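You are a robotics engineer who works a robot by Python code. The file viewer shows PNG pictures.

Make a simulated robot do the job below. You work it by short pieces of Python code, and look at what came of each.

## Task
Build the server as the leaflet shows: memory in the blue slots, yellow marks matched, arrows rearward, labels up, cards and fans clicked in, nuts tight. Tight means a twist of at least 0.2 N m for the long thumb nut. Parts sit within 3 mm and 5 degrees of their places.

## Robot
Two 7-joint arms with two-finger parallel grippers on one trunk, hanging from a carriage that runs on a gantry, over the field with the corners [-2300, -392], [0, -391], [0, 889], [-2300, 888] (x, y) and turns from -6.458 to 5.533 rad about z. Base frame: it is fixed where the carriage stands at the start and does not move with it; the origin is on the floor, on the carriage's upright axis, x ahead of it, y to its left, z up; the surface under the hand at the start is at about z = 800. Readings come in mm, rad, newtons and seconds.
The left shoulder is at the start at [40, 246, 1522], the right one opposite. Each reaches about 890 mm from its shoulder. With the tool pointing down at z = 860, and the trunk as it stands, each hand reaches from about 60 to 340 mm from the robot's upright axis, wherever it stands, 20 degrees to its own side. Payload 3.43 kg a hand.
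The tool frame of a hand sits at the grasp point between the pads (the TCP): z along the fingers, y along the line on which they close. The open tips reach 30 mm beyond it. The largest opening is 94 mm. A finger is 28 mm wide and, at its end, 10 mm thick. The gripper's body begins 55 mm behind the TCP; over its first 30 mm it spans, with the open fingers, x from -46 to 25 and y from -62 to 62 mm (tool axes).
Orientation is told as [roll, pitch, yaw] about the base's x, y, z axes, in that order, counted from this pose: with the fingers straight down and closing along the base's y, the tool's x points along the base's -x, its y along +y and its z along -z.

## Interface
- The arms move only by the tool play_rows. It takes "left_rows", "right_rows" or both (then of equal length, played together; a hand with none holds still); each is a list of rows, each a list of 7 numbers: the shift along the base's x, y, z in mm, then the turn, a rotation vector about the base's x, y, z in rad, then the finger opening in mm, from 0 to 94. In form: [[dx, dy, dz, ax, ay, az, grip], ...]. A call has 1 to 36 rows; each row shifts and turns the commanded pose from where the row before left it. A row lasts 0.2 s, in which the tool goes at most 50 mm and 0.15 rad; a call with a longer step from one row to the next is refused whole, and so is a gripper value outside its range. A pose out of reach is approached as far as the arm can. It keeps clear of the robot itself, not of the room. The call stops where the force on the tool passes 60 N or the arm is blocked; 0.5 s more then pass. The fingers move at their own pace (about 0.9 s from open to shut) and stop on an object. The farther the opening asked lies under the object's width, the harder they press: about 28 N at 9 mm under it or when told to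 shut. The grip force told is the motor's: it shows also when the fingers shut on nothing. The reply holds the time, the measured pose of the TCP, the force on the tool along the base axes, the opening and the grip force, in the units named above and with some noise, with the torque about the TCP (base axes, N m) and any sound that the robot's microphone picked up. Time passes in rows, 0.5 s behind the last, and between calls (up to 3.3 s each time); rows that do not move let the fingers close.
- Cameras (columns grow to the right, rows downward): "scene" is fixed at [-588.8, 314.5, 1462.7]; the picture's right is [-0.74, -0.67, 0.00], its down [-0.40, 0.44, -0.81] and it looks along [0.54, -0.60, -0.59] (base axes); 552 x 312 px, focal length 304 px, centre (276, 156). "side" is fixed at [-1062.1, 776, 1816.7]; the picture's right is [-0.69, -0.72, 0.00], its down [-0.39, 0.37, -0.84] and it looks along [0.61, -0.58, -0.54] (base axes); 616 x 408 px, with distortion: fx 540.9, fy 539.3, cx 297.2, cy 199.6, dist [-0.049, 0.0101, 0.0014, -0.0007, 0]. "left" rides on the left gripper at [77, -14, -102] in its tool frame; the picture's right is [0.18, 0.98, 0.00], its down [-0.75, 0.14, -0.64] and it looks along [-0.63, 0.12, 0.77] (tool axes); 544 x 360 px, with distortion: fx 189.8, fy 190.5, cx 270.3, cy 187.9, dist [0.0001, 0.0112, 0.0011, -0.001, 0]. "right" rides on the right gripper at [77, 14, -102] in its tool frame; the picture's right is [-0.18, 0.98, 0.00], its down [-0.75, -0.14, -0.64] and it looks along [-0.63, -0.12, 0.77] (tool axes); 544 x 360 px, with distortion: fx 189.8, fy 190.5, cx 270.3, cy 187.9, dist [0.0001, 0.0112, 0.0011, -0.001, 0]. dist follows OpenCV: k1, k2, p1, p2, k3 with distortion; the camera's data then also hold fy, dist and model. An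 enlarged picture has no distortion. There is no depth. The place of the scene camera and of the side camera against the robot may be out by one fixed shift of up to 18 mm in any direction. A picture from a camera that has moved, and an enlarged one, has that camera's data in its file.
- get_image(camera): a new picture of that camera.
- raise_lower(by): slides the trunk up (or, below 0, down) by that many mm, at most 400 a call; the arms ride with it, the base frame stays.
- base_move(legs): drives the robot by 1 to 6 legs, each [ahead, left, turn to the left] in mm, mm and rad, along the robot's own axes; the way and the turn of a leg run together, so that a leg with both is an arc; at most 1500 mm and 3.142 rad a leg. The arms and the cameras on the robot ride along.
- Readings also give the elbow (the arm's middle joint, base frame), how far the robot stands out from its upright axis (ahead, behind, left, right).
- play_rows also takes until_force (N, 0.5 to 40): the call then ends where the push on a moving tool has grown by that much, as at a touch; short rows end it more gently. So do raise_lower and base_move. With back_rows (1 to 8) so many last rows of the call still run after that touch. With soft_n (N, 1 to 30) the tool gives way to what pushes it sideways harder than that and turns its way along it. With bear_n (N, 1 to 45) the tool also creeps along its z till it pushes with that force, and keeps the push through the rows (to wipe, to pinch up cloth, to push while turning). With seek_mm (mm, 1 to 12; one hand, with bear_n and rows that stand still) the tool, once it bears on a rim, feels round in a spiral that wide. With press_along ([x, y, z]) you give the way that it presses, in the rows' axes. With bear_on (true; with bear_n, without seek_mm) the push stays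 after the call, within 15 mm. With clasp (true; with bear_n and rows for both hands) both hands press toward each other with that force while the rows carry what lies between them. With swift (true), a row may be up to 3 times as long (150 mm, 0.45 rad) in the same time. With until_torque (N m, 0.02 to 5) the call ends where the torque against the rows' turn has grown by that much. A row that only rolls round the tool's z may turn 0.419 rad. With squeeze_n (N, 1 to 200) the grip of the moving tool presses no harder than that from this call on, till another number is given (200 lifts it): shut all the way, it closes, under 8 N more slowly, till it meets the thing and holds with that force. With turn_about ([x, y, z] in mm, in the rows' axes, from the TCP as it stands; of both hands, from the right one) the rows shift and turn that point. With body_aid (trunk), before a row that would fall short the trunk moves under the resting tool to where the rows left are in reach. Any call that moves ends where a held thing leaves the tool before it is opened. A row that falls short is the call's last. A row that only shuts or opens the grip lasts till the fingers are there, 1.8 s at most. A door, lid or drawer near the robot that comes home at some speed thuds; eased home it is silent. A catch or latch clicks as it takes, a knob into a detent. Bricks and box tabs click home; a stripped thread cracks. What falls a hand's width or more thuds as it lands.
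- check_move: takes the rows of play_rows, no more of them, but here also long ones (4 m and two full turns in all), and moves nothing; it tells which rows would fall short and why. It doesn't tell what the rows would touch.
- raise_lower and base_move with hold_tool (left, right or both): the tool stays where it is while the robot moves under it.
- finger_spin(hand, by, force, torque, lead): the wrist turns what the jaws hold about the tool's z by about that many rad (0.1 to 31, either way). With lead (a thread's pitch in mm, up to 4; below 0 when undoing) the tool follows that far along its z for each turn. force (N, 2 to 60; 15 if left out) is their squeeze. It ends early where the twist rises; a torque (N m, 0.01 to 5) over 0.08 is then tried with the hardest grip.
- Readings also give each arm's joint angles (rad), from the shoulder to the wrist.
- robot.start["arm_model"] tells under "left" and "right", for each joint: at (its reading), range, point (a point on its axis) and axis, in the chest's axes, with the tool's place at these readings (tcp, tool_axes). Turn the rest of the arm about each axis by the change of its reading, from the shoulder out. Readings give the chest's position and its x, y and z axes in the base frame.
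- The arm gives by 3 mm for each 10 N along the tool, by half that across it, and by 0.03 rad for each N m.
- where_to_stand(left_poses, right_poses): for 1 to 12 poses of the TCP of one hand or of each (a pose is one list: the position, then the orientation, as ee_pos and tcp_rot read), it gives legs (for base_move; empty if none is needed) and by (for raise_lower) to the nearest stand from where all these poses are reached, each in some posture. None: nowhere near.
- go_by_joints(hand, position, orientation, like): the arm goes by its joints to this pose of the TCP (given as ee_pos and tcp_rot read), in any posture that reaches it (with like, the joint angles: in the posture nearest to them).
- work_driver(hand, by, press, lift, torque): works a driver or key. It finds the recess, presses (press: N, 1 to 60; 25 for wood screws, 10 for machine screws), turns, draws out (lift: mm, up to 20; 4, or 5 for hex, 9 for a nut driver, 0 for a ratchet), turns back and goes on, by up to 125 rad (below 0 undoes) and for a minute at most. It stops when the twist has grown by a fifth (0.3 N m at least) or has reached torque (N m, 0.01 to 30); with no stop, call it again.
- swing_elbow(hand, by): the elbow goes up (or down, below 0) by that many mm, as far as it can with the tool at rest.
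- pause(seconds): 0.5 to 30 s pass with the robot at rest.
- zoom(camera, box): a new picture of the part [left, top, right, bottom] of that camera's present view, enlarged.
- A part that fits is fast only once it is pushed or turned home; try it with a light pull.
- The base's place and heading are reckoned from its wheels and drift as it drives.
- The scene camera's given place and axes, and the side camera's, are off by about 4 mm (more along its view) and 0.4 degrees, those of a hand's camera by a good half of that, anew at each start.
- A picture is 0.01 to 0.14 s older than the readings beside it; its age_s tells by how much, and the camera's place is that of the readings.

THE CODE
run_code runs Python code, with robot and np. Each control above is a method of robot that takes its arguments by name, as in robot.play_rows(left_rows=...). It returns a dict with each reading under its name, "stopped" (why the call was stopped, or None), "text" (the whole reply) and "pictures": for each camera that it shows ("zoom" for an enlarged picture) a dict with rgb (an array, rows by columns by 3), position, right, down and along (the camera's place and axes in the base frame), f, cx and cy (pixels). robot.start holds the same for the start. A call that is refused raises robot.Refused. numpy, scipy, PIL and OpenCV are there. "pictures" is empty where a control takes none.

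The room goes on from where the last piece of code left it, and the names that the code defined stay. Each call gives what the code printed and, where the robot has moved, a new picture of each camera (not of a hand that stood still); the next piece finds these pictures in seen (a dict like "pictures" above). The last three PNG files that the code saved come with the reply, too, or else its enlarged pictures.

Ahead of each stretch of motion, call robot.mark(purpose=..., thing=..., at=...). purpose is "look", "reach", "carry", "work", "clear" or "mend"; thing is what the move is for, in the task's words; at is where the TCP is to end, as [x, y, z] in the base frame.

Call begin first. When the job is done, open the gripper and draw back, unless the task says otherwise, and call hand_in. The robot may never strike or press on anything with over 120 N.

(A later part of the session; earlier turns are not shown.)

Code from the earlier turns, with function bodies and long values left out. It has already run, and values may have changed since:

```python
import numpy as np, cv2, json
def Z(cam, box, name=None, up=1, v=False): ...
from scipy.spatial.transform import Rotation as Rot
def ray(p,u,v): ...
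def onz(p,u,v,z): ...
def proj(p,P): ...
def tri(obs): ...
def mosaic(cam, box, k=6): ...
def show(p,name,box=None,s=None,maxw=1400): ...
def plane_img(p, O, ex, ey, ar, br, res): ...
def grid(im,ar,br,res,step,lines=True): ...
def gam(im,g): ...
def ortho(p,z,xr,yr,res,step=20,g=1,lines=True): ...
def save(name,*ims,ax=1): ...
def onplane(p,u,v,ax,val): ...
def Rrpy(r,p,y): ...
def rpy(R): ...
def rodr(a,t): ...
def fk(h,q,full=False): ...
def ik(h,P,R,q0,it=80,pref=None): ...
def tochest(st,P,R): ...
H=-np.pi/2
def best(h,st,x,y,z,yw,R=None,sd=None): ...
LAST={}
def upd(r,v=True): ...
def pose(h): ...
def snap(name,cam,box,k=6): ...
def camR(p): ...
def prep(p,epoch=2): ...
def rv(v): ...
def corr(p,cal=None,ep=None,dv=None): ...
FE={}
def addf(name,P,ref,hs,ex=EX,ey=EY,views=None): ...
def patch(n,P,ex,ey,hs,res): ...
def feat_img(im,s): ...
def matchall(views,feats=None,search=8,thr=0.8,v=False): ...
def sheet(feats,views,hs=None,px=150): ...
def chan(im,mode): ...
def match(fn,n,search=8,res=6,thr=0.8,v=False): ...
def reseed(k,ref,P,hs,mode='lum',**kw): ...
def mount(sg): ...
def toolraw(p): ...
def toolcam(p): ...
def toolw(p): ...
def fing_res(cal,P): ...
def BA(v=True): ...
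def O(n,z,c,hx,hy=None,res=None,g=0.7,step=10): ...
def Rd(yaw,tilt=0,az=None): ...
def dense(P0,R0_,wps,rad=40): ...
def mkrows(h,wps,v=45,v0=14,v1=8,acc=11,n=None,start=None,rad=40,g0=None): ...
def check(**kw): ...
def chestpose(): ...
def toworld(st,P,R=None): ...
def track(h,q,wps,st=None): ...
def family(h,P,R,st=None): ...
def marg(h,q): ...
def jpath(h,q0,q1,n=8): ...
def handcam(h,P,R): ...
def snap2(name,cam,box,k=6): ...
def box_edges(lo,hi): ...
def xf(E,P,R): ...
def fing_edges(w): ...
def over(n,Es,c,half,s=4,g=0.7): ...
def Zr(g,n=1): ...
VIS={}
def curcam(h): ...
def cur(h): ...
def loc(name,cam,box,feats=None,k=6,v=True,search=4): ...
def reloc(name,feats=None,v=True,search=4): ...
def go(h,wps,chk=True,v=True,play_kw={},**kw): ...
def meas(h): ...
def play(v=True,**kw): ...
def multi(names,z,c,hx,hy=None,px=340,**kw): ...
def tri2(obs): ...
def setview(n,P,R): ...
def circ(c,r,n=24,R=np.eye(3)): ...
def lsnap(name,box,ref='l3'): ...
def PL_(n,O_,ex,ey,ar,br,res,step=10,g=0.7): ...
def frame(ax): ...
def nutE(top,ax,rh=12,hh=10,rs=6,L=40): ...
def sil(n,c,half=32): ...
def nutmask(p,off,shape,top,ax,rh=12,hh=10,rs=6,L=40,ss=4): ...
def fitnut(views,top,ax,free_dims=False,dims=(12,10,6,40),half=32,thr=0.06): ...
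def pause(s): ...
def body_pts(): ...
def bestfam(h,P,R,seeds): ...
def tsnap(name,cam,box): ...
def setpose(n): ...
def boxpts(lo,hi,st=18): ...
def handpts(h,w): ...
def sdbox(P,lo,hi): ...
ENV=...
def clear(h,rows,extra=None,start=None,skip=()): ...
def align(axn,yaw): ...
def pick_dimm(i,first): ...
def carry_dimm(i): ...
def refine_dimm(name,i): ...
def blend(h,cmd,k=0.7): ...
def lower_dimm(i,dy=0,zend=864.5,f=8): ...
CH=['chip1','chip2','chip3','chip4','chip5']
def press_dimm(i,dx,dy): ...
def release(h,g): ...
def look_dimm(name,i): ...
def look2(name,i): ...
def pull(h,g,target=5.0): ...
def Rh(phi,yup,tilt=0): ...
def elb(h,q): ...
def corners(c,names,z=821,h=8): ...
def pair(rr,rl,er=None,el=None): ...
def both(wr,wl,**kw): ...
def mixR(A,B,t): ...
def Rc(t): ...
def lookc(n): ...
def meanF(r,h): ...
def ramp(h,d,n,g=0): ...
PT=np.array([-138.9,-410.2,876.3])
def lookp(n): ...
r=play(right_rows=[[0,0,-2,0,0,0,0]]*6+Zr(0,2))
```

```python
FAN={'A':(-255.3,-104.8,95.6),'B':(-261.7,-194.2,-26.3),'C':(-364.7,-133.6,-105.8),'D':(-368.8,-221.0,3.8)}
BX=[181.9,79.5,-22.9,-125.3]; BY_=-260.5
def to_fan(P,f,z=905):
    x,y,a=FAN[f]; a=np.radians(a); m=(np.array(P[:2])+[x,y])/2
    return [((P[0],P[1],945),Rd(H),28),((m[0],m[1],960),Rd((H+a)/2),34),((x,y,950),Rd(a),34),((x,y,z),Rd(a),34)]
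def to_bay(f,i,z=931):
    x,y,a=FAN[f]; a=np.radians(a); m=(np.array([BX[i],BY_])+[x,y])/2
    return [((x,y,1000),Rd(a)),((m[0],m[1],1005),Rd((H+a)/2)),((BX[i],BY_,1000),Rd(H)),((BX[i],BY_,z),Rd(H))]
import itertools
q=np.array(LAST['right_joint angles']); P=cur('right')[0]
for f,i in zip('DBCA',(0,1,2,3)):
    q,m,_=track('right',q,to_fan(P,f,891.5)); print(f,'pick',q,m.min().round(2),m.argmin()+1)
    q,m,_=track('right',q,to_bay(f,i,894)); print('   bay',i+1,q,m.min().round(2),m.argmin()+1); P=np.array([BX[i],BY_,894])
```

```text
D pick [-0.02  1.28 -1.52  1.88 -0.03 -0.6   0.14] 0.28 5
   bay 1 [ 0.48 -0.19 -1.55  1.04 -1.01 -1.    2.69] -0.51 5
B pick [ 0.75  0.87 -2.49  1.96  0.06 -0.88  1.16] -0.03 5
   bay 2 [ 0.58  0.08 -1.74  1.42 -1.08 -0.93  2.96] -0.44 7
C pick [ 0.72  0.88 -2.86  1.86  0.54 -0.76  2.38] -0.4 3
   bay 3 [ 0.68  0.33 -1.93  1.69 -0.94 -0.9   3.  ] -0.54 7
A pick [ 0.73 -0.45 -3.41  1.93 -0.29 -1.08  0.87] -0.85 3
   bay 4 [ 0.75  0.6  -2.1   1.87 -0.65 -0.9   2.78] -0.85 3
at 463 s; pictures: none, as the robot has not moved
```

```python
def longrows(h,wps,start=None):
    P,R=start or cur(h); rows=[]
    for w in wps:
        rows.append([float(x) for x in np.r_[np.array(w[0])-P,Rot.from_matrix(w[1]@R.T).as_rotvec(),30]]); P,R=np.array(w[0],float),w[1]
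    return rows
P=cur('right')[0]
for order,bays in(('DB',(0,1)),('BD',(3,2)),('DA',(0,1)),('CA',(0,1))):
    w=[];Pq=P
    for f,i in zip(order,bays):
        w+=to_fan(Pq,f,891.5)+to_bay(f,i,894); Pq=np.array([BX[i],BY_,894])
    print(order,bays,end=' ')
    try: check(right_rows=longrows('right',w))
    except Exception as e: print(e)
for i in(0,1):
  for y_ in(H,-H):
    print('bay',i+1,y_)
    for q_ in family('right',np.array([BX[i],BY_,990.]),Rd(y_))[::3]: print('   ',q_,elb('right',q_))
```

```text
DB (0, 1) check: every row is in reach
BD (3, 2) check: every row is in reach
DA (0, 1) check: every row is in reach
CA (0, 1) check: every row is in reach
bay 1 -1.5707963267948966
    [ 1.1  -0.38 -2.11  1.4  -1.16 -0.37 -2.68] [ -32. -413. 1370.]
    [ 0.78 -0.25 -1.75  1.32 -1.41 -0.75 -2.92] [ -78. -380. 1292.]
    [ 0.09 -0.16 -1.39  1.44  1.01 -1.64  0.59] [-145. -203. 1195.]
    [ 0.06 -0.09 -1.29  1.52  0.47 -1.64  1.03] [-169. -200. 1190.]
    [ 0.03 -0.08 -1.16  1.55 -0.09 -1.63  1.46] [-174. -196. 1189.]
    [ 0.03 -0.13 -1.04  1.5  -0.65 -1.64  1.9 ] [-162. -196. 1191.]
    [ 0.07 -0.2  -0.95  1.39 -1.18 -1.64  2.35] [-135. -206. 1198.]
bay 1 1.5707963267948966
    [ 1.12 -0.4  -2.14  1.41 -1.13 -0.34  0.49] [ -27. -413. 1378.]
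    [ 0.81 -0.26 -1.78  1.33 -1.39 -0.71  0.24] [ -75. -385. 1298.]
    [ 0.1  -0.2  -1.41  1.38  1.24 -1.64 -2.76] [-130. -201. 1200.]
    [ 0.07 -0.12 -1.34  1.49  0.71 -1.64 -2.3 ] [-160. -202. 1192.]
    [ 0.04 -0.08 -1.22  1.54  0.16 -1.63 -1.87] [-174. -198. 1189.]
    [ 0.02 -0.1  -1.09  1.53 -0.4  -1.64 -1.44] [-170. -195. 1189.]
    [ 0.04 -0.17 -0.98  1.45 -0.95 -1.64 -1.  ] [-148. -200. 1194.]
    [ 0.11 -0.25 -0.94  1.31 -1.46 -1.62 -0.52] [-118. -218. 1205.]
bay 2 -1.5707963267948966
    [ 1.33 -0.32 -2.36  1.79 -0.91 -0.37 -2.43] [ -49. -454. 1425.]
    [ 1.01 -0.07 -2.03  1.74 -1.26 -0.62 -2.67] [-128. -446. 1332.]
    [ 0.12  0.14 -1.5   1.75  1.2  -1.71  0.52] [-240. -231. 1186.]
    [ 0.01  0.19 -1.33  1.82  0.64 -1.66  0.9 ] [-266. -202. 1185.]
    [-0.08  0.19 -1.14  1.85  0.07 -1.64  1.29] [-274. -179. 1185.]
    [-0.14  0.14 -0.97  1.83 -0.5  -1.65  1.68] [-261. -161. 1185.]
    [-0.17  0.03 -0.8   1.77 -1.07 -1.69  2.07] [-230. -147. 1185.]
bay 2 1.5707963267948966
    [ 1.4  -0.4  -2.44  1.8  -0.81 -0.32  0.78] [ -27. -445. 1449.]
    [ 1.1  -0.12 -2.12  1.75 -1.17 -0.55  0.53] [-109. -455. 1356.]
    [ 0.14  0.12 -1.54  1.73  1.29 -1.73 -2.69] [-235. -237. 1187.]
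    [ 0.02  0.18 -1.36  1.81  0.73 -1.66 -2.31] [-263. -207. 1185.]
    [-0.07  0.2  -1.18  1.85  0.17 -1.64 -1.92] [-274. -183. 1185.]
    [-0.13  0.15 -1.    1.84 -0.41 -1.65 -1.53] [-265. -164. 1185.]
    [-0.17  0.05 -0.83  1.78 -0.97 -1.68 -1.14] [-236. -149. 1185.]
at 463 s; pictures: scene, side
```

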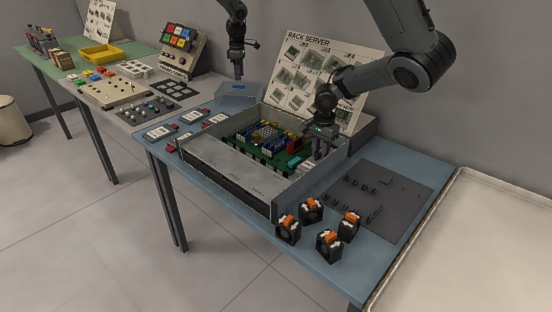

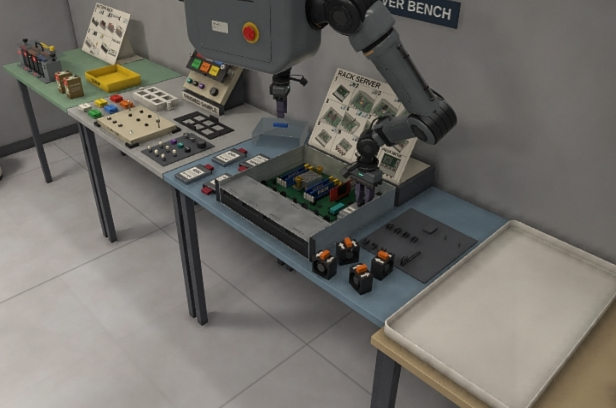

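```python
PLAN=[('A',0,np.radians(95.6-180),np.pi/2),('C',1,np.radians(74.2),np.pi/2),('D',2,np.radians(3.8),H),('B',3,np.radians(-26.3),H)]
def to_fan(P,y0,k,z=912):
    f,i,a,e=PLAN[k]; x,y,_=FAN[f]; m=(np.array(P[:2])+[x,y])/2
    return [((P[0],P[1],940),Rd(y0),30),((m[0],m[1],950),Rd((y0+a)/2),34),((x,y,945),Rd(a),34),((x,y,z),Rd(a),34)]
def to_bay(k,z=932):
    f,i,a,e=PLAN[k]; x,y,_=FAN[f]; w=[((x,y,992),Rd(a))]
    if i<3:
        t=np.hypot(-110-x,-275-y); t=t/(t+BX[i]+110)
        w+=[((-110,-275,1000),Rd(a+(e-a)*t)),((BX[i],BY_-3,972),Rd(e))]
    else: w+=[((BX[i],BY_-2,1000),Rd(e))]
    return w+[((BX[i],BY_,z),Rd(e))]
q=np.array(LAST['right_joint angles']); P=cur('right')[0]; y0=H
for k in range(4):
    q,m,_=track('right',q,to_fan(P,y0,k,891.5)); print(PLAN[k][0],'pick',q,m.min().round(2),m.argmin()+1)
    q,m,_=track('right',q,to_bay(k,894)); print('   bay',k+1,q,m.min().round(2),m.argmin()+1); P=np.array([BX[k],BY_,894]); y0=PLAN[k][3]
P=cur('right')[0]
w=to_fan(P,H,0,891.5)+to_bay(0,894)+to_fan(np.array([BX[0],BY_]),np.pi/2,1,891.5)+to_bay(1,894)
check(right_rows=longrows('right',w))
print({k:np.round(FE[k]['P']).tolist() for k in FE})
```

```text
A pick [-0.12  1.   -1.74  1.92  0.42 -0.9   1.44] 0.31 5
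   bay 1 [ 0.42 -0.54  3.86  0.32 -3.86 -2.94 -3.28] -2.45 5
C pick [-0.03 -0.04  5.13 -0.92 -3.07 -4.03 -4.59] -2.58 3
   bay 2 [ 0.26 -0.59  4.73 -0.06 -3.43 -2.63 -4.38] -2.59 3
D pick [ 0.19  0.01  5.36 -0.94 -3.38 -3.96 -3.83] -2.79 3
   bay 3 [ 0.55 -0.38  6.22 -0.71 -2.85 -3.25 -2.64] -3.7 3
B pick [ 0.27 -0.2   5.54 -1.06 -3.2  -3.87 -3.32] -3.68 3
   bay 4 [ 0.56 -0.26  6.1  -0.96 -3.02 -3.49 -2.6 ] -3.57 3
check: every row is in reach
{'tri': [138.0, -358.0, 812.0], 'chip1': [-77.0, -421.0, 813.0], 'chip2': [-76.0, -471.0, 813.0], 'chip3': [-47.0, -346.0, 813.0], 'd1a': [335.0, -211.0, 817.0], 'd1b': [334.0, -173.0, 817.0], 'd2a': [458.0, -124.0, 818.0], 'd2b': [445.0, -161.0, 818.0], 'd3a': [379.0, -400.0, 817.0], 'd3b': [377.0, -361.0, 817.0], 'd4a': [470.0, -299.0, 817.0], 'd4b': [460.0, -339.0, 817.0], 'cputri': [-322.0, -473.0, 822.0], 'card1': [-385.0, -395.0, 821.0], 'card2': [-440.0, -391.0, 821.0], 'lf1': [124.0, -571.0, 961.0], 'lf2': [186.0, -552.0, 929.0], 'lf3': [86.0, -548.0, 920.0], 'lf4': [-20.0, -553.0, 928.0], 'lf5': [42.0, -571.0, 961.0], 'pad': [105.0, -400.0, 815.0], 'fing': [14.0, 1.0, 29.0], 'cputxt': [-341.0, -495.0, 822.0], 'chip4': [-17.0, -330.0, 813.0], 'chip5': [217.0, -360.0, 813.0]}
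at 463 s; pictures: scene, side
```

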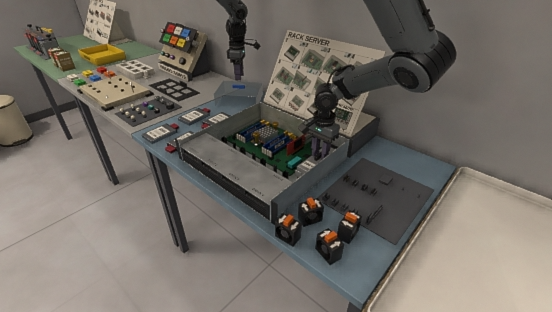

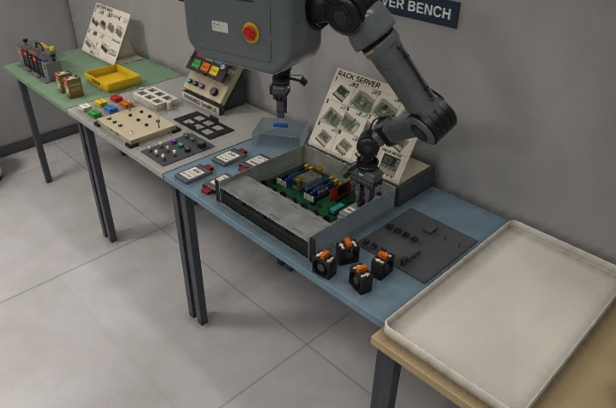

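```python
q=np.array(LAST['right_joint angles']); P=cur('right')[0]
q1,m,_=track('right',q,to_fan(P,H,0,891.5))
q2,m,tr=track('right',q1,to_bay(0,894))
for q_ in tr[::3][:22]: print(toworld(chestpose(),*fk('right',q_))[0].round(),q_,elb('right',q_))
```

```text
[-255. -105.  892.] [-0.12  1.   -1.74  1.92  0.42 -0.9   1.44] [-503. -212. 1316.]
[-255. -105.  916.] [-0.12  1.04 -1.76  2.01  0.49 -0.93  1.38] [-511. -214. 1327.]
[-255. -105.  940.] [-0.12  1.07 -1.79  2.09  0.57 -0.96  1.31] [-518. -215. 1337.]
[-255. -105.  963.] [-0.13  1.11 -1.82  2.16  0.66 -0.98  1.23] [-524. -216. 1347.]
[-253. -108.  980.] [-0.13  1.12 -1.83  2.22  0.73 -1.    1.16] [-527. -216. 1352.]
[-248. -113.  990.] [-0.12  1.13 -1.84  2.26  0.76 -1.03  1.07] [-528. -218. 1353.]
[-241. -122.  993.] [-0.09  1.13 -1.84  2.27  0.73 -1.06  1.01] [-526. -223. 1352.]
[-233. -131.  993.] [-0.06  1.12 -1.83  2.28  0.67 -1.09  0.98] [-524. -228. 1350.]
[-225. -140.  994.] [-0.04  1.12 -1.81  2.29  0.6  -1.12  0.96] [-522. -233. 1348.]
[-217. -149.  994.] [-0.01  1.11 -1.78  2.3   0.5  -1.15  0.96] [-520. -238. 1346.]
[-209. -159.  995.] [ 0.01  1.11 -1.73  2.3   0.37 -1.18  0.99] [-519. -242. 1345.]
[-201. -168.  995.] [ 0.01  1.1  -1.66  2.31  0.21 -1.2   1.04] [-517. -244. 1343.]
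[-193. -177.  995.] [-0.02  1.09 -1.55  2.31  0.01 -1.22  1.1 ] [-515. -242. 1339.]
[-185. -187.  996.] [-0.07  1.07 -1.41  2.31 -0.21 -1.23  1.17] [-512. -236. 1332.]
[-178. -196.  996.] [-0.13  1.02 -1.26  2.3  -0.44 -1.25  1.23] [-506. -225. 1322.]
[-170. -205.  997.] [-0.2   0.96 -1.1   2.29 -0.66 -1.26  1.27] [-497. -212. 1308.]
[-162. -214.  997.] [-0.25  0.89 -0.96  2.27 -0.87 -1.28  1.3 ] [-484. -196. 1292.]
[-154. -224.  998.] [-0.3   0.8  -0.83  2.25 -1.08 -1.29  1.32] [-467. -179. 1275.]
[-146. -233.  998.] [-0.33  0.69 -0.72  2.23 -1.3  -1.32  1.34] [-445. -162. 1257.]
[-138. -242.  998.] [-0.36  0.56 -0.6   2.19 -1.55 -1.35  1.37] [-414. -143. 1237.]
[-130. -252.  999.] [-0.31  0.43 -0.57  2.14 -1.93 -1.38  1.59] [-374. -144. 1216.]
[-122. -261.  999.] [-0.2   0.45 -0.67  2.11 -1.99 -1.34  1.67] [-370. -175. 1211.]
at 463 s; pictures: none, as the robot has not moved
```

```python
ENV['psu']=((-166,-503,805),(-112,-319,860)); ENV['fans']=((-400,-252,800),(-224,-84,874)); ENV['ear']=((-207,-116,800),(-180,-106,886))
def fanE(zt=31.5,dx=0,dy=0): return box_edges((-18+dx,-29+dy,zt),(18+dx,29+dy,zt+58))+box_edges((-14+dx,-7+dy,zt-13),(14+dx,7+dy,zt))
def approach_fan(k,y0,name):
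    f,i,a,e=PLAN[k]; x,y,_=FAN[f]; P,R=cur('right')
    robot.mark(purpose='reach',thing='fan %d'%(i+1),at=[x,y,891.5])
    w=to_fan(P,y0,k); rows=mkrows('right',w); clear('right',rows); go('right',w)
    snap2(name,'right',[150,20,400,240]); setview(name,*cur('right')); P,R=cur('right')
    ex=Rd(a)[:,1]; ey=Rd(a)[:,0]
    save('a.png',PL_(name,[x,y,860],ex,ey,(-40,40),(-30,30),8.5,5,0.5),over(name,[xf(fanE(),np.array([x,y,891.5]),Rd(a))],np.array([x,y,855.]),48,None,0.5))
approach_fan(0,H,'r72')
```

```text
right clear: {'wallR': (12, 1), 'fans': (8, 13), 'psu': (-2, 1), 'ear': (20, 12)}
t 466.6 stopped: None
  > right joints allow a turn about the tool's z of: [2.443, -4.887]
  > stops so far: 1
  right [-252.5 -103.5  909.5] rpy [0.006, -0.002, -1.475] F [-0.8, -0.7, 0.2] T [0.0, -0.02, -0.01] w 34.3 gf 0.0 
     q [-0.129, 1.021, -1.749, 1.981, 0.476, -0.918, 1.388]
  est right [-255.3 -104.8  912. ] [0.0, 0.0, -1.473] commanded (measured differs by [ 1.1  1.4 -2.9])
at 467 s; pictures: scene, right, side, a.png
```

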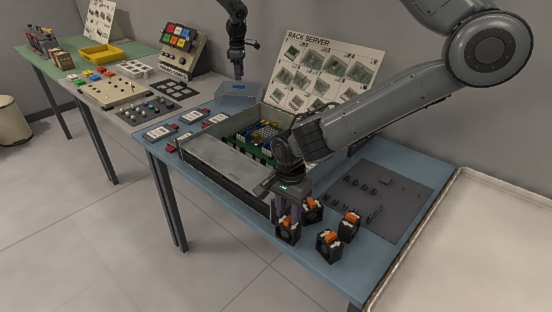

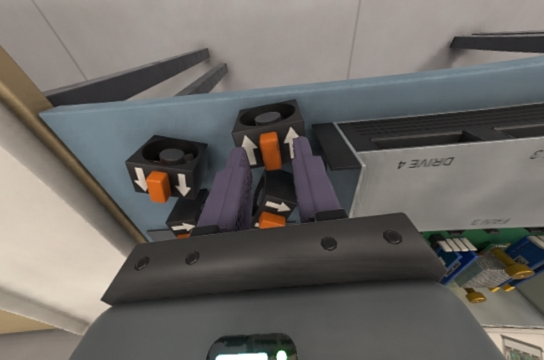

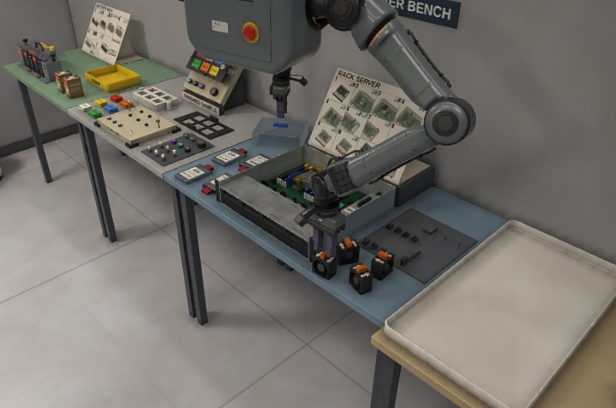

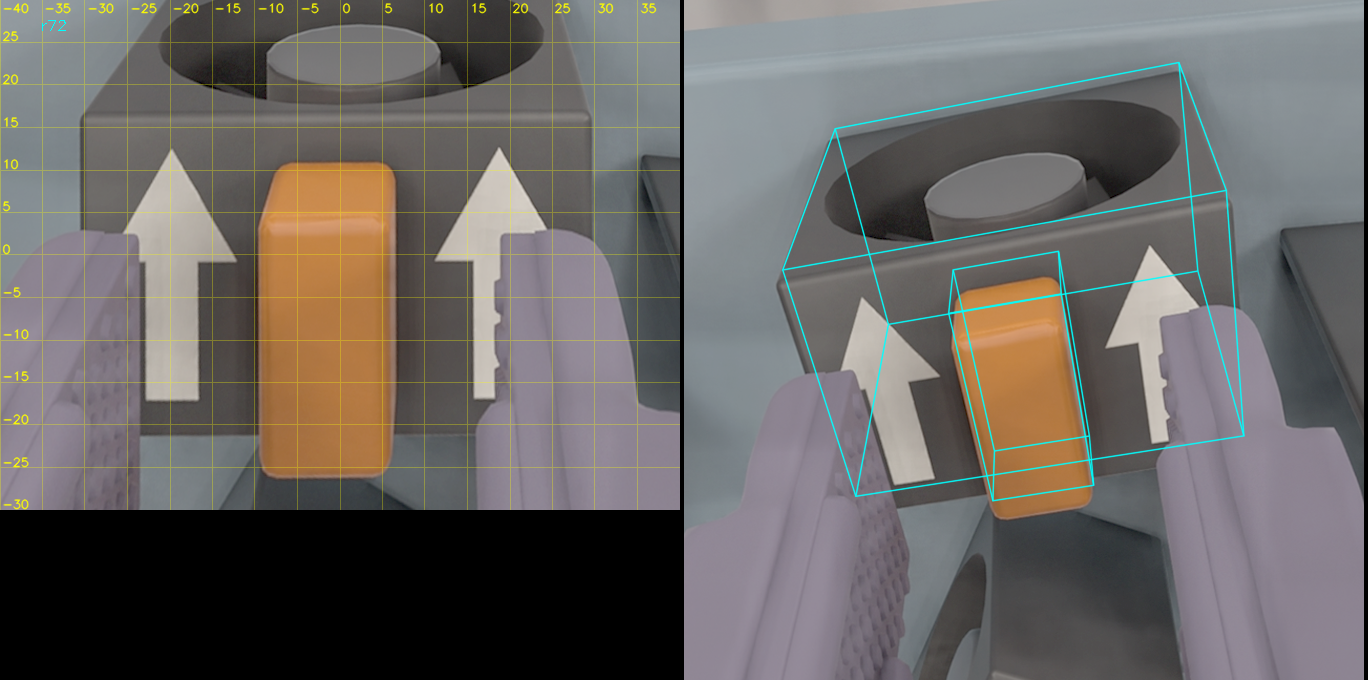

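```python
P,R=cur('right'); VIS['right']=(LAST['clock'],(P+[0,0,-4.3],R))
snap2('r72w','right',[290,80,544,240]); setview('r72w',*cur('right'))
def grip_fan(k,name,z=891.7):
    f,i,a,e=PLAN[k]; x,y,_=FAN[f]
    rows=mkrows('right',[((x,y,z),Rd(a),28)],v=7,v0=6,v1=4); play(right_rows=rows+Zr(0))
    tsnap(name,'right',[150,20,400,240])
    save('a.png',PL_(name+'T',[0,0,31.7],[0,1,0],[1,0,0],(-40,40),(-30,30),8.5,5,0.5),over(name+'T',[fanE(31.7)],np.array([0,0,35.]),48,None,0.5))
grip_fan(0,'r73')
```

```text
t 468.0 stopped: None
  > right joints allow a turn about the tool's z of: [2.443, -4.887]
  > stops so far: 1
  right [-253.3 -104.8  892.7] rpy [0.005, -0.003, -1.475] F [0.3, -0.6, -0.5] T [0.03, 0.01, 0.02] w 13.6 gf 27.7 
     q [-0.131, 0.995, -1.73, 1.925, 0.436, -0.897, 1.421]
  est right [-255.3 -104.8  891.7] [0.0, 0.0, -1.473] commanded (measured differs by [-0.  -0.9 -0.4])
at 468 s; pictures: scene, right, side, a.png
```

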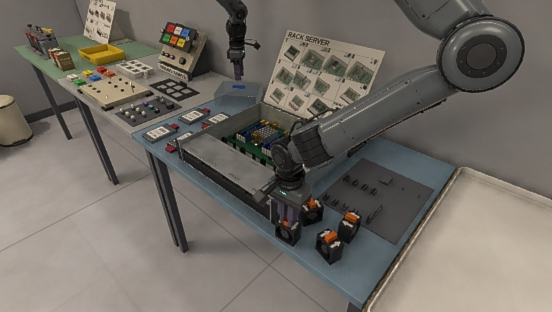

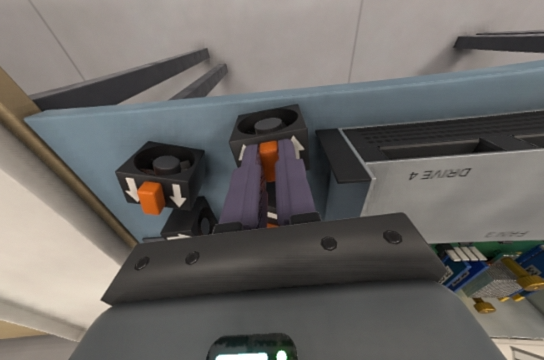

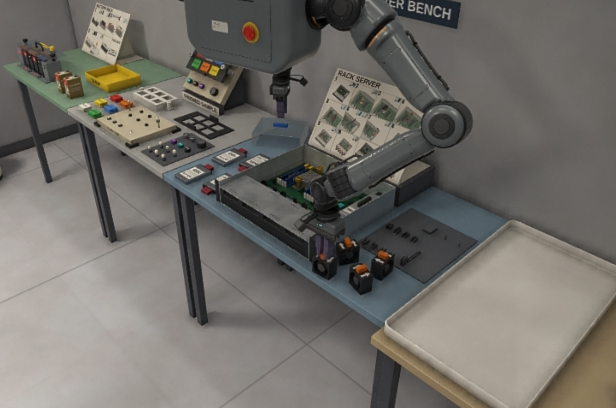

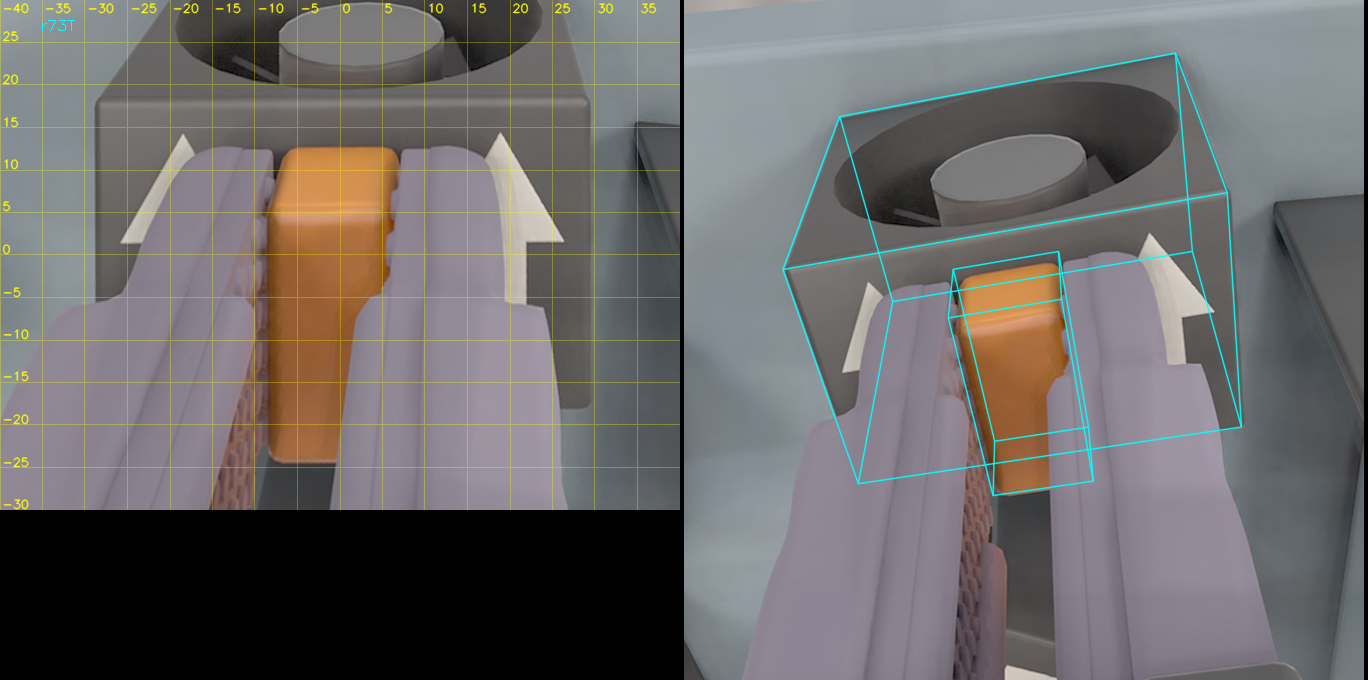

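```python
fanT=boxpts((-18,-29,31.7),(18,29,89.7),10)
ENV['fans']=((-400,-252,800),(-230,-158,874)); ENV['cover']=((-183,-224,800),(240,-110,874))
w=to_bay(0); rows=mkrows('right',w,v=45,v1=7,rad=30); print(len(rows)); clear('right',rows,extra=fanT); check(right_rows=rows)
```

```text
29
right clear: {'table': (14, 1), 'wallR': (18, 6), 'wallL': (23, 27), 'cover': (18, 29), 'fans': (30, 5), 'nutF': (43, 22), 'ear': (18, 5)}
check: every row is in reach
at 468 s; pictures: scene, side
```

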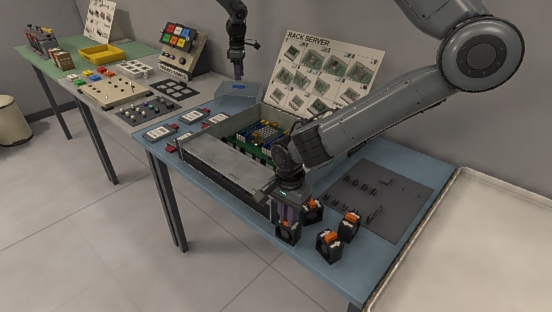

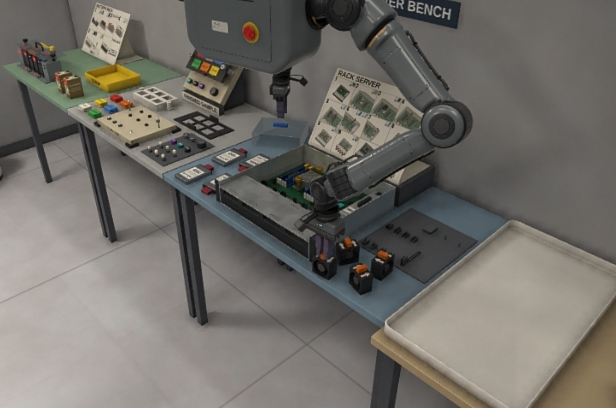

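```python
def guideE(i,z=835.7):
    E=[]
    for sx in(-1,1):
        for sy in(-1,1):
            c=np.array([BX[i]+sx*33.8,BY_+sy*22.85,z]); E+=[(c,c-[sx*15.2,0,0]),(c,c-[0,sy*15.2,0]),(c,c-[0,0,z-805])]
    return E
def look_bay(k,name,dx=0,dy=0,zt=31.7,feats=None):
    i=PLAN[k][1]
    if feats: loc(name,'right',[60,0,544,240],feats=feats)
    else: snap2(name,'right',[150,20,400,240]); setview(name,*cur('right'))
    P,R=cur('right'); print('fan bottom',P+R@[dx,dy,zt+58],'bay',BX[i],BY_)
    save('a.png',over(name,[xf(fanE(zt,dx,dy),P,R),guideE(i)],np.array([BX[i],BY_,840.]),48,None,0.5),O(name,835.7,(BX[i],BY_),42,42,g=0.5,step=5))
robot.mark(purpose='carry',thing='fan 1',at=[BX[0],BY_,894.7])
play(right_rows=rows); look_bay(0,'r74',0.15,0.4)
```

```text
t 475.4 stopped: None
  > right joints allow a turn about the tool's z of: [2.793, -0.175]
  > stops so far: 1
  right [ 181.2 -259.5  933.8] rpy [0.005, -0.003, 1.565] F [-0.4, 0.3, -1.0] T [0.04, 0.03, 0.01] w 13.6 gf 28.0 
     q [0.201, -0.131, -1.171, 1.253, -0.88, -1.395, -0.888]
  est right [ 181.9 -260.5  932. ] [0.0, 0.0, 1.571] commanded (measured differs by [-3.   0.7  0.4])
fan bottom [ 181.5  -260.65  842.3 ] bay 181.9 -260.5
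at 475 s; pictures: scene, right, side, a.png
```

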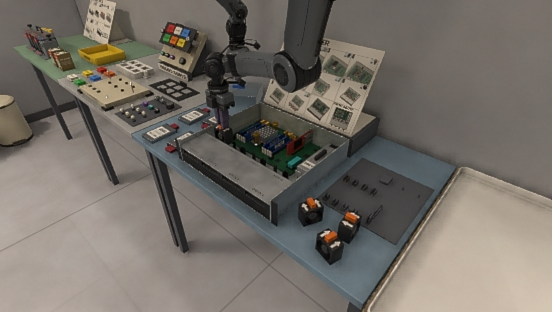

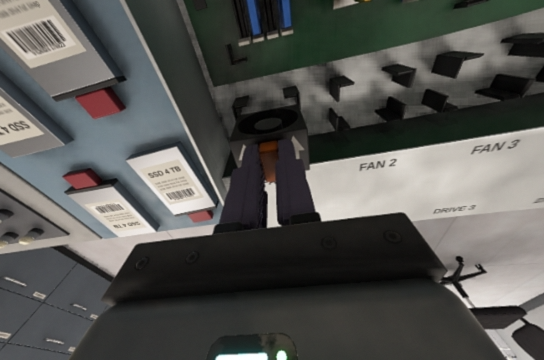

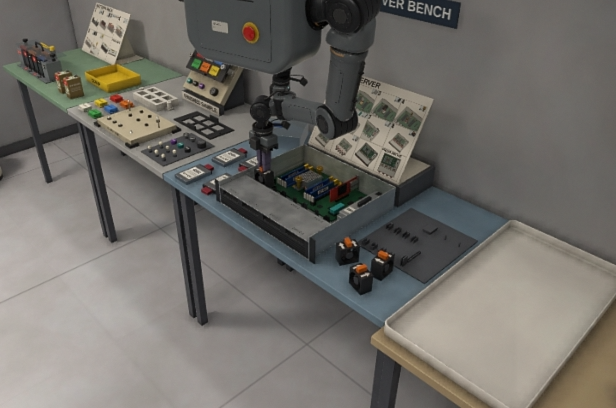

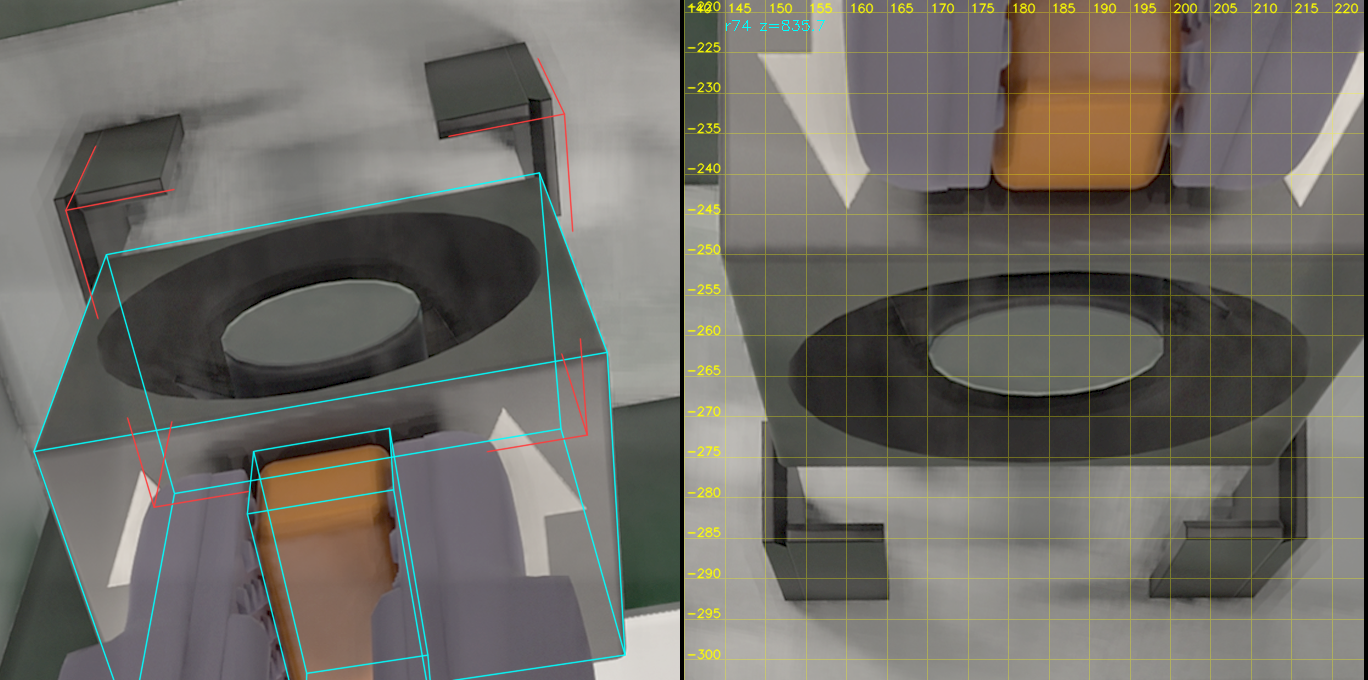

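```python
P,R=cur('right'); VIS['right']=(LAST['clock'],(P+[-1.35,1.6,0.9],rv([0,0,-0.006])@R))
def lower_fan(d,dyaw=0,depth=39.5):
    rows=[[d[0],d[1],-2.5,0,0,dyaw,0]]+[[0,0,-2.5,0,0,0,0]]*4+[[0,0,-4.5,0,0,0,0]]*4; n=int(np.ceil((depth-30.5)/1.8)); rows+=[[0,0,-(depth-30.5)/n,0,0,0,0]]*n
    return play(right_rows=rows,until_force=8)
lower_fan((1.7,-1.5),0.006)
look_bay(0,'r75',0.15,0.4)
```

```text
t 478.8 stopped: stopped in row 14 (right hand): the force on the tool changed by as much as was asked; the commanded pose now lies on the row's line, as far along as the tool got
  > right joints allow a turn about the tool's z of: [1.745, 0.0]
  > heard: snap
  > stops so far: 1
  > stopped in row 14 (right hand): the force on the tool changed by as much as was asked; the commanded pose now lies on the row's line, as far along as the tool got
  right [ 183.1 -263.1  896. ] rpy [0.008, 0.005, 1.573] F [-0.5, -5.4, -2.2] T [0.28, -0.06, 0.07] w 13.6 gf 28.4 
     q [0.229, -0.134, -1.251, 1.143, -0.674, -1.292, -1.033]
  est right [ 182.8  -262.23  896.94] [0.002, 0.008, 1.57] measured
fan bottom [ 182.19 -263.09  807.24] bay 181.9 -260.5
at 479 s; pictures: scene, right, side, a.png
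```

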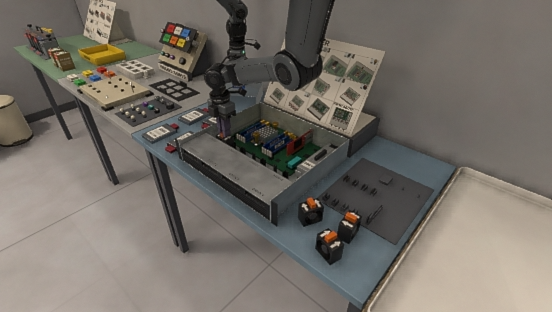

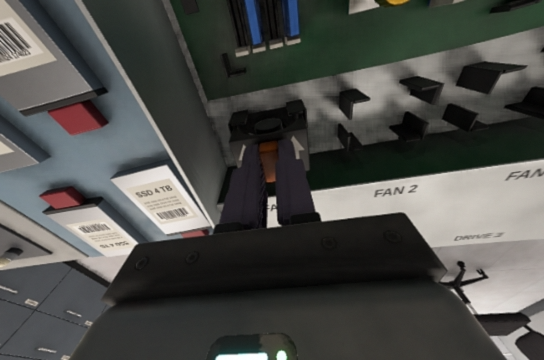

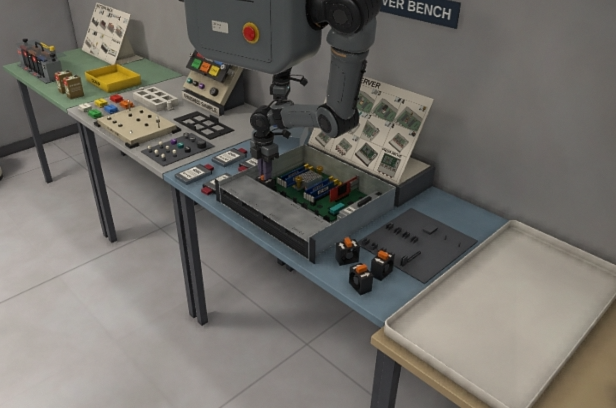

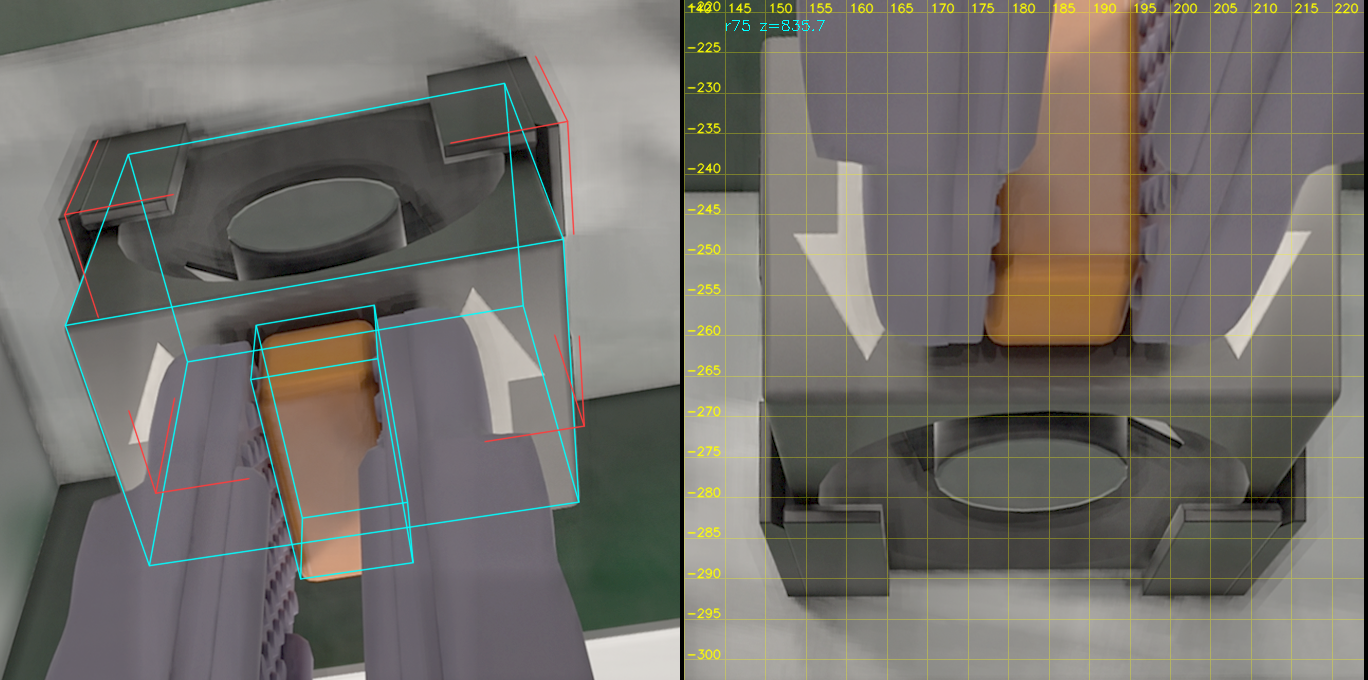

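```python
robot.mark(purpose='work',thing='fan 1',at=[BX[0],BY_,895.5])
r=play(right_rows=[[0,-1.0,0.3,0,0,0,0]]+Zr(0,2)); F=meanF(r,'right'); print(F)
if F[2]>-2.8: F=ramp('right',0.7,2)
```

```text
t 479.5 stopped: None
  > right joints allow a turn about the tool's z of: [1.745, 0.0]
  > stops so far: 1
  right [ 183.  -263.1  896. ] rpy [0.007, 0.004, 1.573] F [-1.4, -2.7, -2.0] T [-0.1, 0.1, -0.23] w 13.6 gf 28.1 
     q [0.23, -0.133, -1.251, 1.145, -0.674, -1.29, -1.035]
  est right [ 182.8  -263.23  897.24] [0.002, 0.008, 1.57] commanded (measured differs by [-0.1  1.  -0.3])
[-1.31 -2.29 -1.58]
rose 0.7 F [-0.58 -2.52 -4.85] z 896.0 []
at 480 s; pictures: scene, side
```

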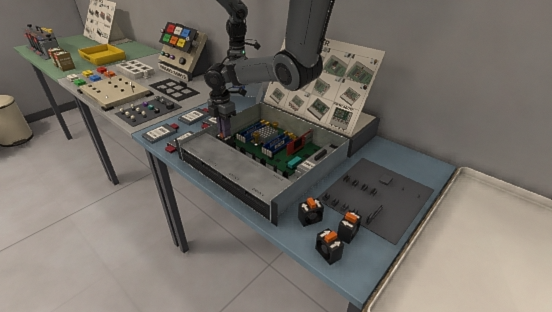

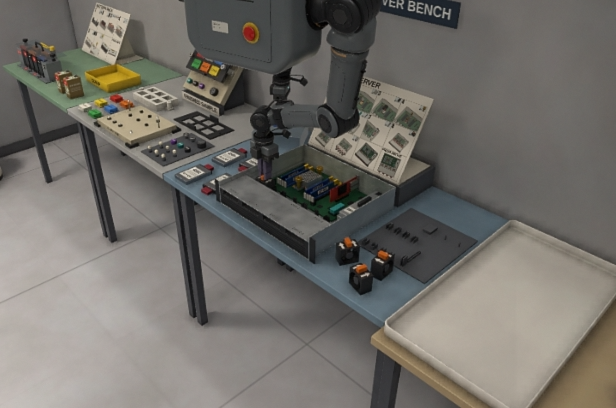

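```python
def let_go_fan(k):
    i=PLAN[k][1]; robot.mark(purpose='clear',thing='fan %d'%(i+1),at=[BX[i],BY_,940])
    play(right_rows=[[0,0,-0.9,0,0,0,0]]+Zr(30)); P,R=cur('right'); VIS['right']=(LAST['clock'],(np.array([BX[i],BY_-0.7,895.2]),Rd(PLAN[k][3])))
    ENV['fan%d'%(i+1)]=((BX[i]-29,BY_-18,805),(BX[i]+29,BY_+18,877))
let_go_fan(0)
ENV['fans']=((-400,-252,800),(-230,-105,874))
w=to_fan(cur('right')[0],np.pi/2,1); rows=mkrows('right',w); clear('right',rows); c=check(right_rows=rows)
print(track('right',LAST['right_joint angles'],w)[:2])
if 'every row' in c['text']: approach_fan(1,np.pi/2,'r76')
```

```text
t 481.6 stopped: None
  > right joints allow a turn about the tool's z of: [1.745, 0.0]
  > stops so far: 1
  right [ 184.5 -262.5  898.9] rpy [0.006, 0.002, 1.573] F [0.5, 0.6, 0.0] T [-0.03, 0.0, 0.03] w 30.3 gf 0.0 
     q [0.23, -0.134, -1.253, 1.143, -0.674, -1.288, -1.033]
  est right [ 182.8  -263.23  897.04] [0.002, 0.008, 1.57] commanded (measured differs by [0.5 1.  2.2])
right clear: {'wallR': (33, 12), 'wallL': (27, 1), 'cover': (24, 1), 'fans': (8, 18), 'fan1': (2, 1)}
check: every row is in reach
(array([ 0.25,  1.24, -2.15,  1.95,  0.39, -0.68, -1.15]), array([1.05, 0.27, 0.41, 0.36, 0.61, 0.51, 1.78]))
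right clear: {'wallR': (33, 12), 'wallL': (27, 1), 'cover': (24, 1), 'fans': (8, 18), 'fan1': (2, 1)}
t 485.5 stopped: None
  > right joints allow a turn about the tool's z of: [4.189, -1.92]
  > stops so far: 1
  right [-362.3 -133.5  914.3] rpy [0.008, 0.0, 1.306] F [0.0, -0.5, 0.4] T [-0.01, 0.0, -0.03] w 34.5 gf 0.0 
     q [0.216, 1.239, -2.107, 1.955, 0.379, -0.691, -1.171]
  est right [-364.7 -133.6  912. ] [0.0, 0.0, 1.295] commanded (measured differs by [ 0.1  0.4 -1.1])
at 486 s; pictures: scene, right, side, a.png
```

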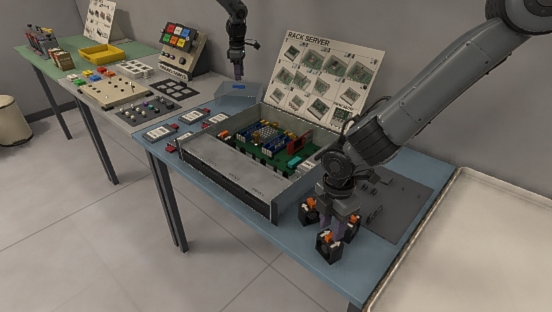

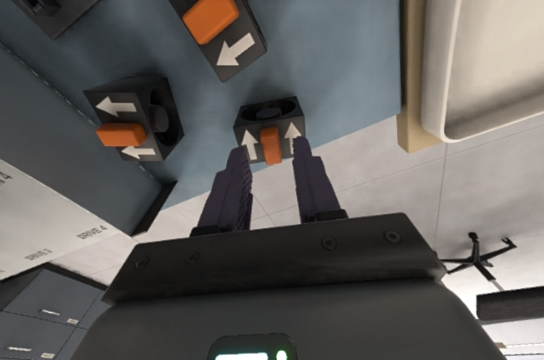

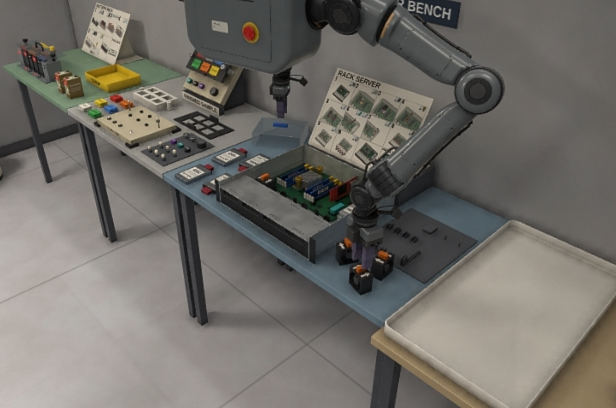

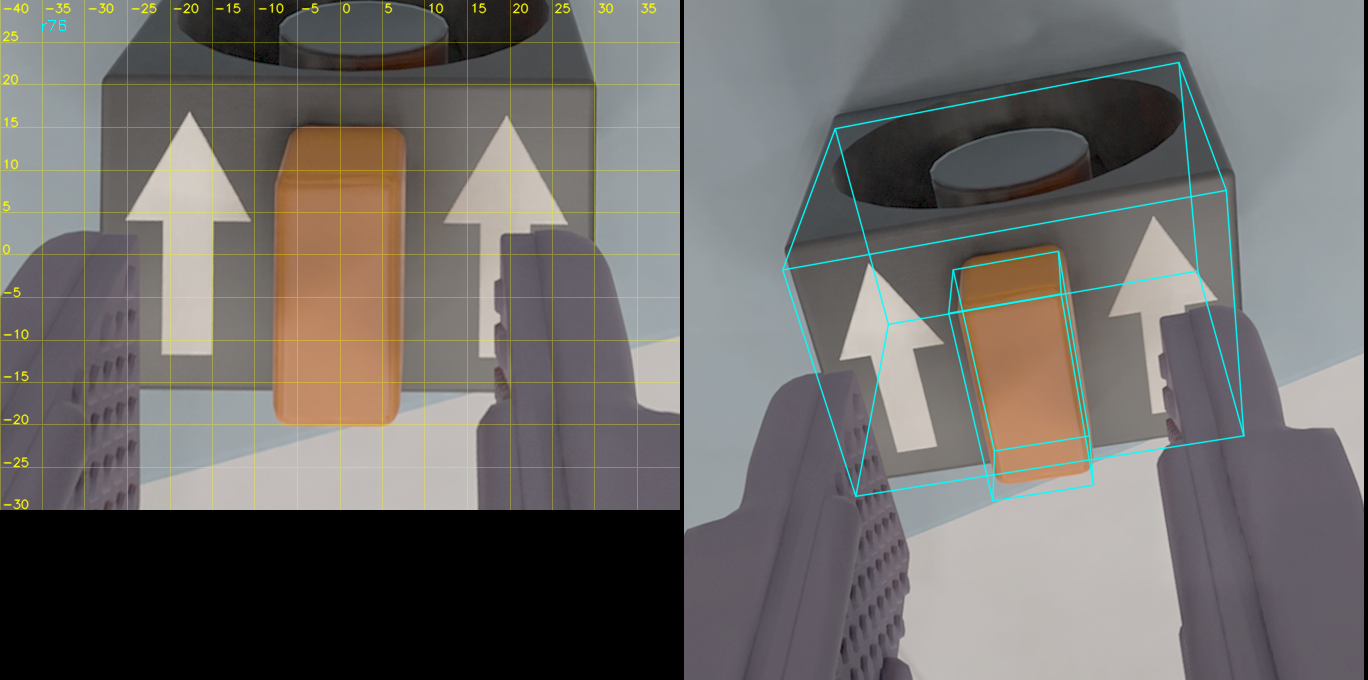

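```python
def fix(dx,dy,dz=0,dyaw=0):
    "the part shows at (dx,dy) of the tool's axes from where it should; dz, dyaw: the hand's own error"
    P,R=cur('right'); VIS['right']=(LAST['clock'],(P-R@[dx,dy,0]+[0,0,dz],rv([0,0,dyaw])@R))
fix(2.5,0.9,-0.3,0.012); grip_fan(1,'r77')
ENV['fans']=((-390,-252,800),(-230,-158,874))
w=to_bay(1); rows=mkrows('right',w,v=45,v1=7,rad=30); print(len(rows)); clear('right',rows,extra=fanT); check(right_rows=rows)
```

```text
t 487.4 stopped: None
  > right joints allow a turn about the tool's z of: [4.363, -1.92]
  > stops so far: 1
  right [-364.9 -137.5  895.4] rpy [0.005, 0.001, 1.289] F [0.4, 0.2, 0.0] T [0.02, 0.01, 0.0] w 13.6 gf 28.1 
     q [0.237, 1.192, -2.122, 1.885, 0.353, -0.67, -1.101]
  est right [-364.7 -133.6  891.7] [0.0, 0.0, 1.295] commanded (measured differs by [-0.3 -0.7  1.4])
18
right clear: {'table': (13, 1), 'wallR': (21, 8), 'cover': (18, 18), 'fans': (-1, 1), 'fan1': (44, 17)}
check: every row is in reach
at 487 s; pictures: scene, right, side, a.png
```

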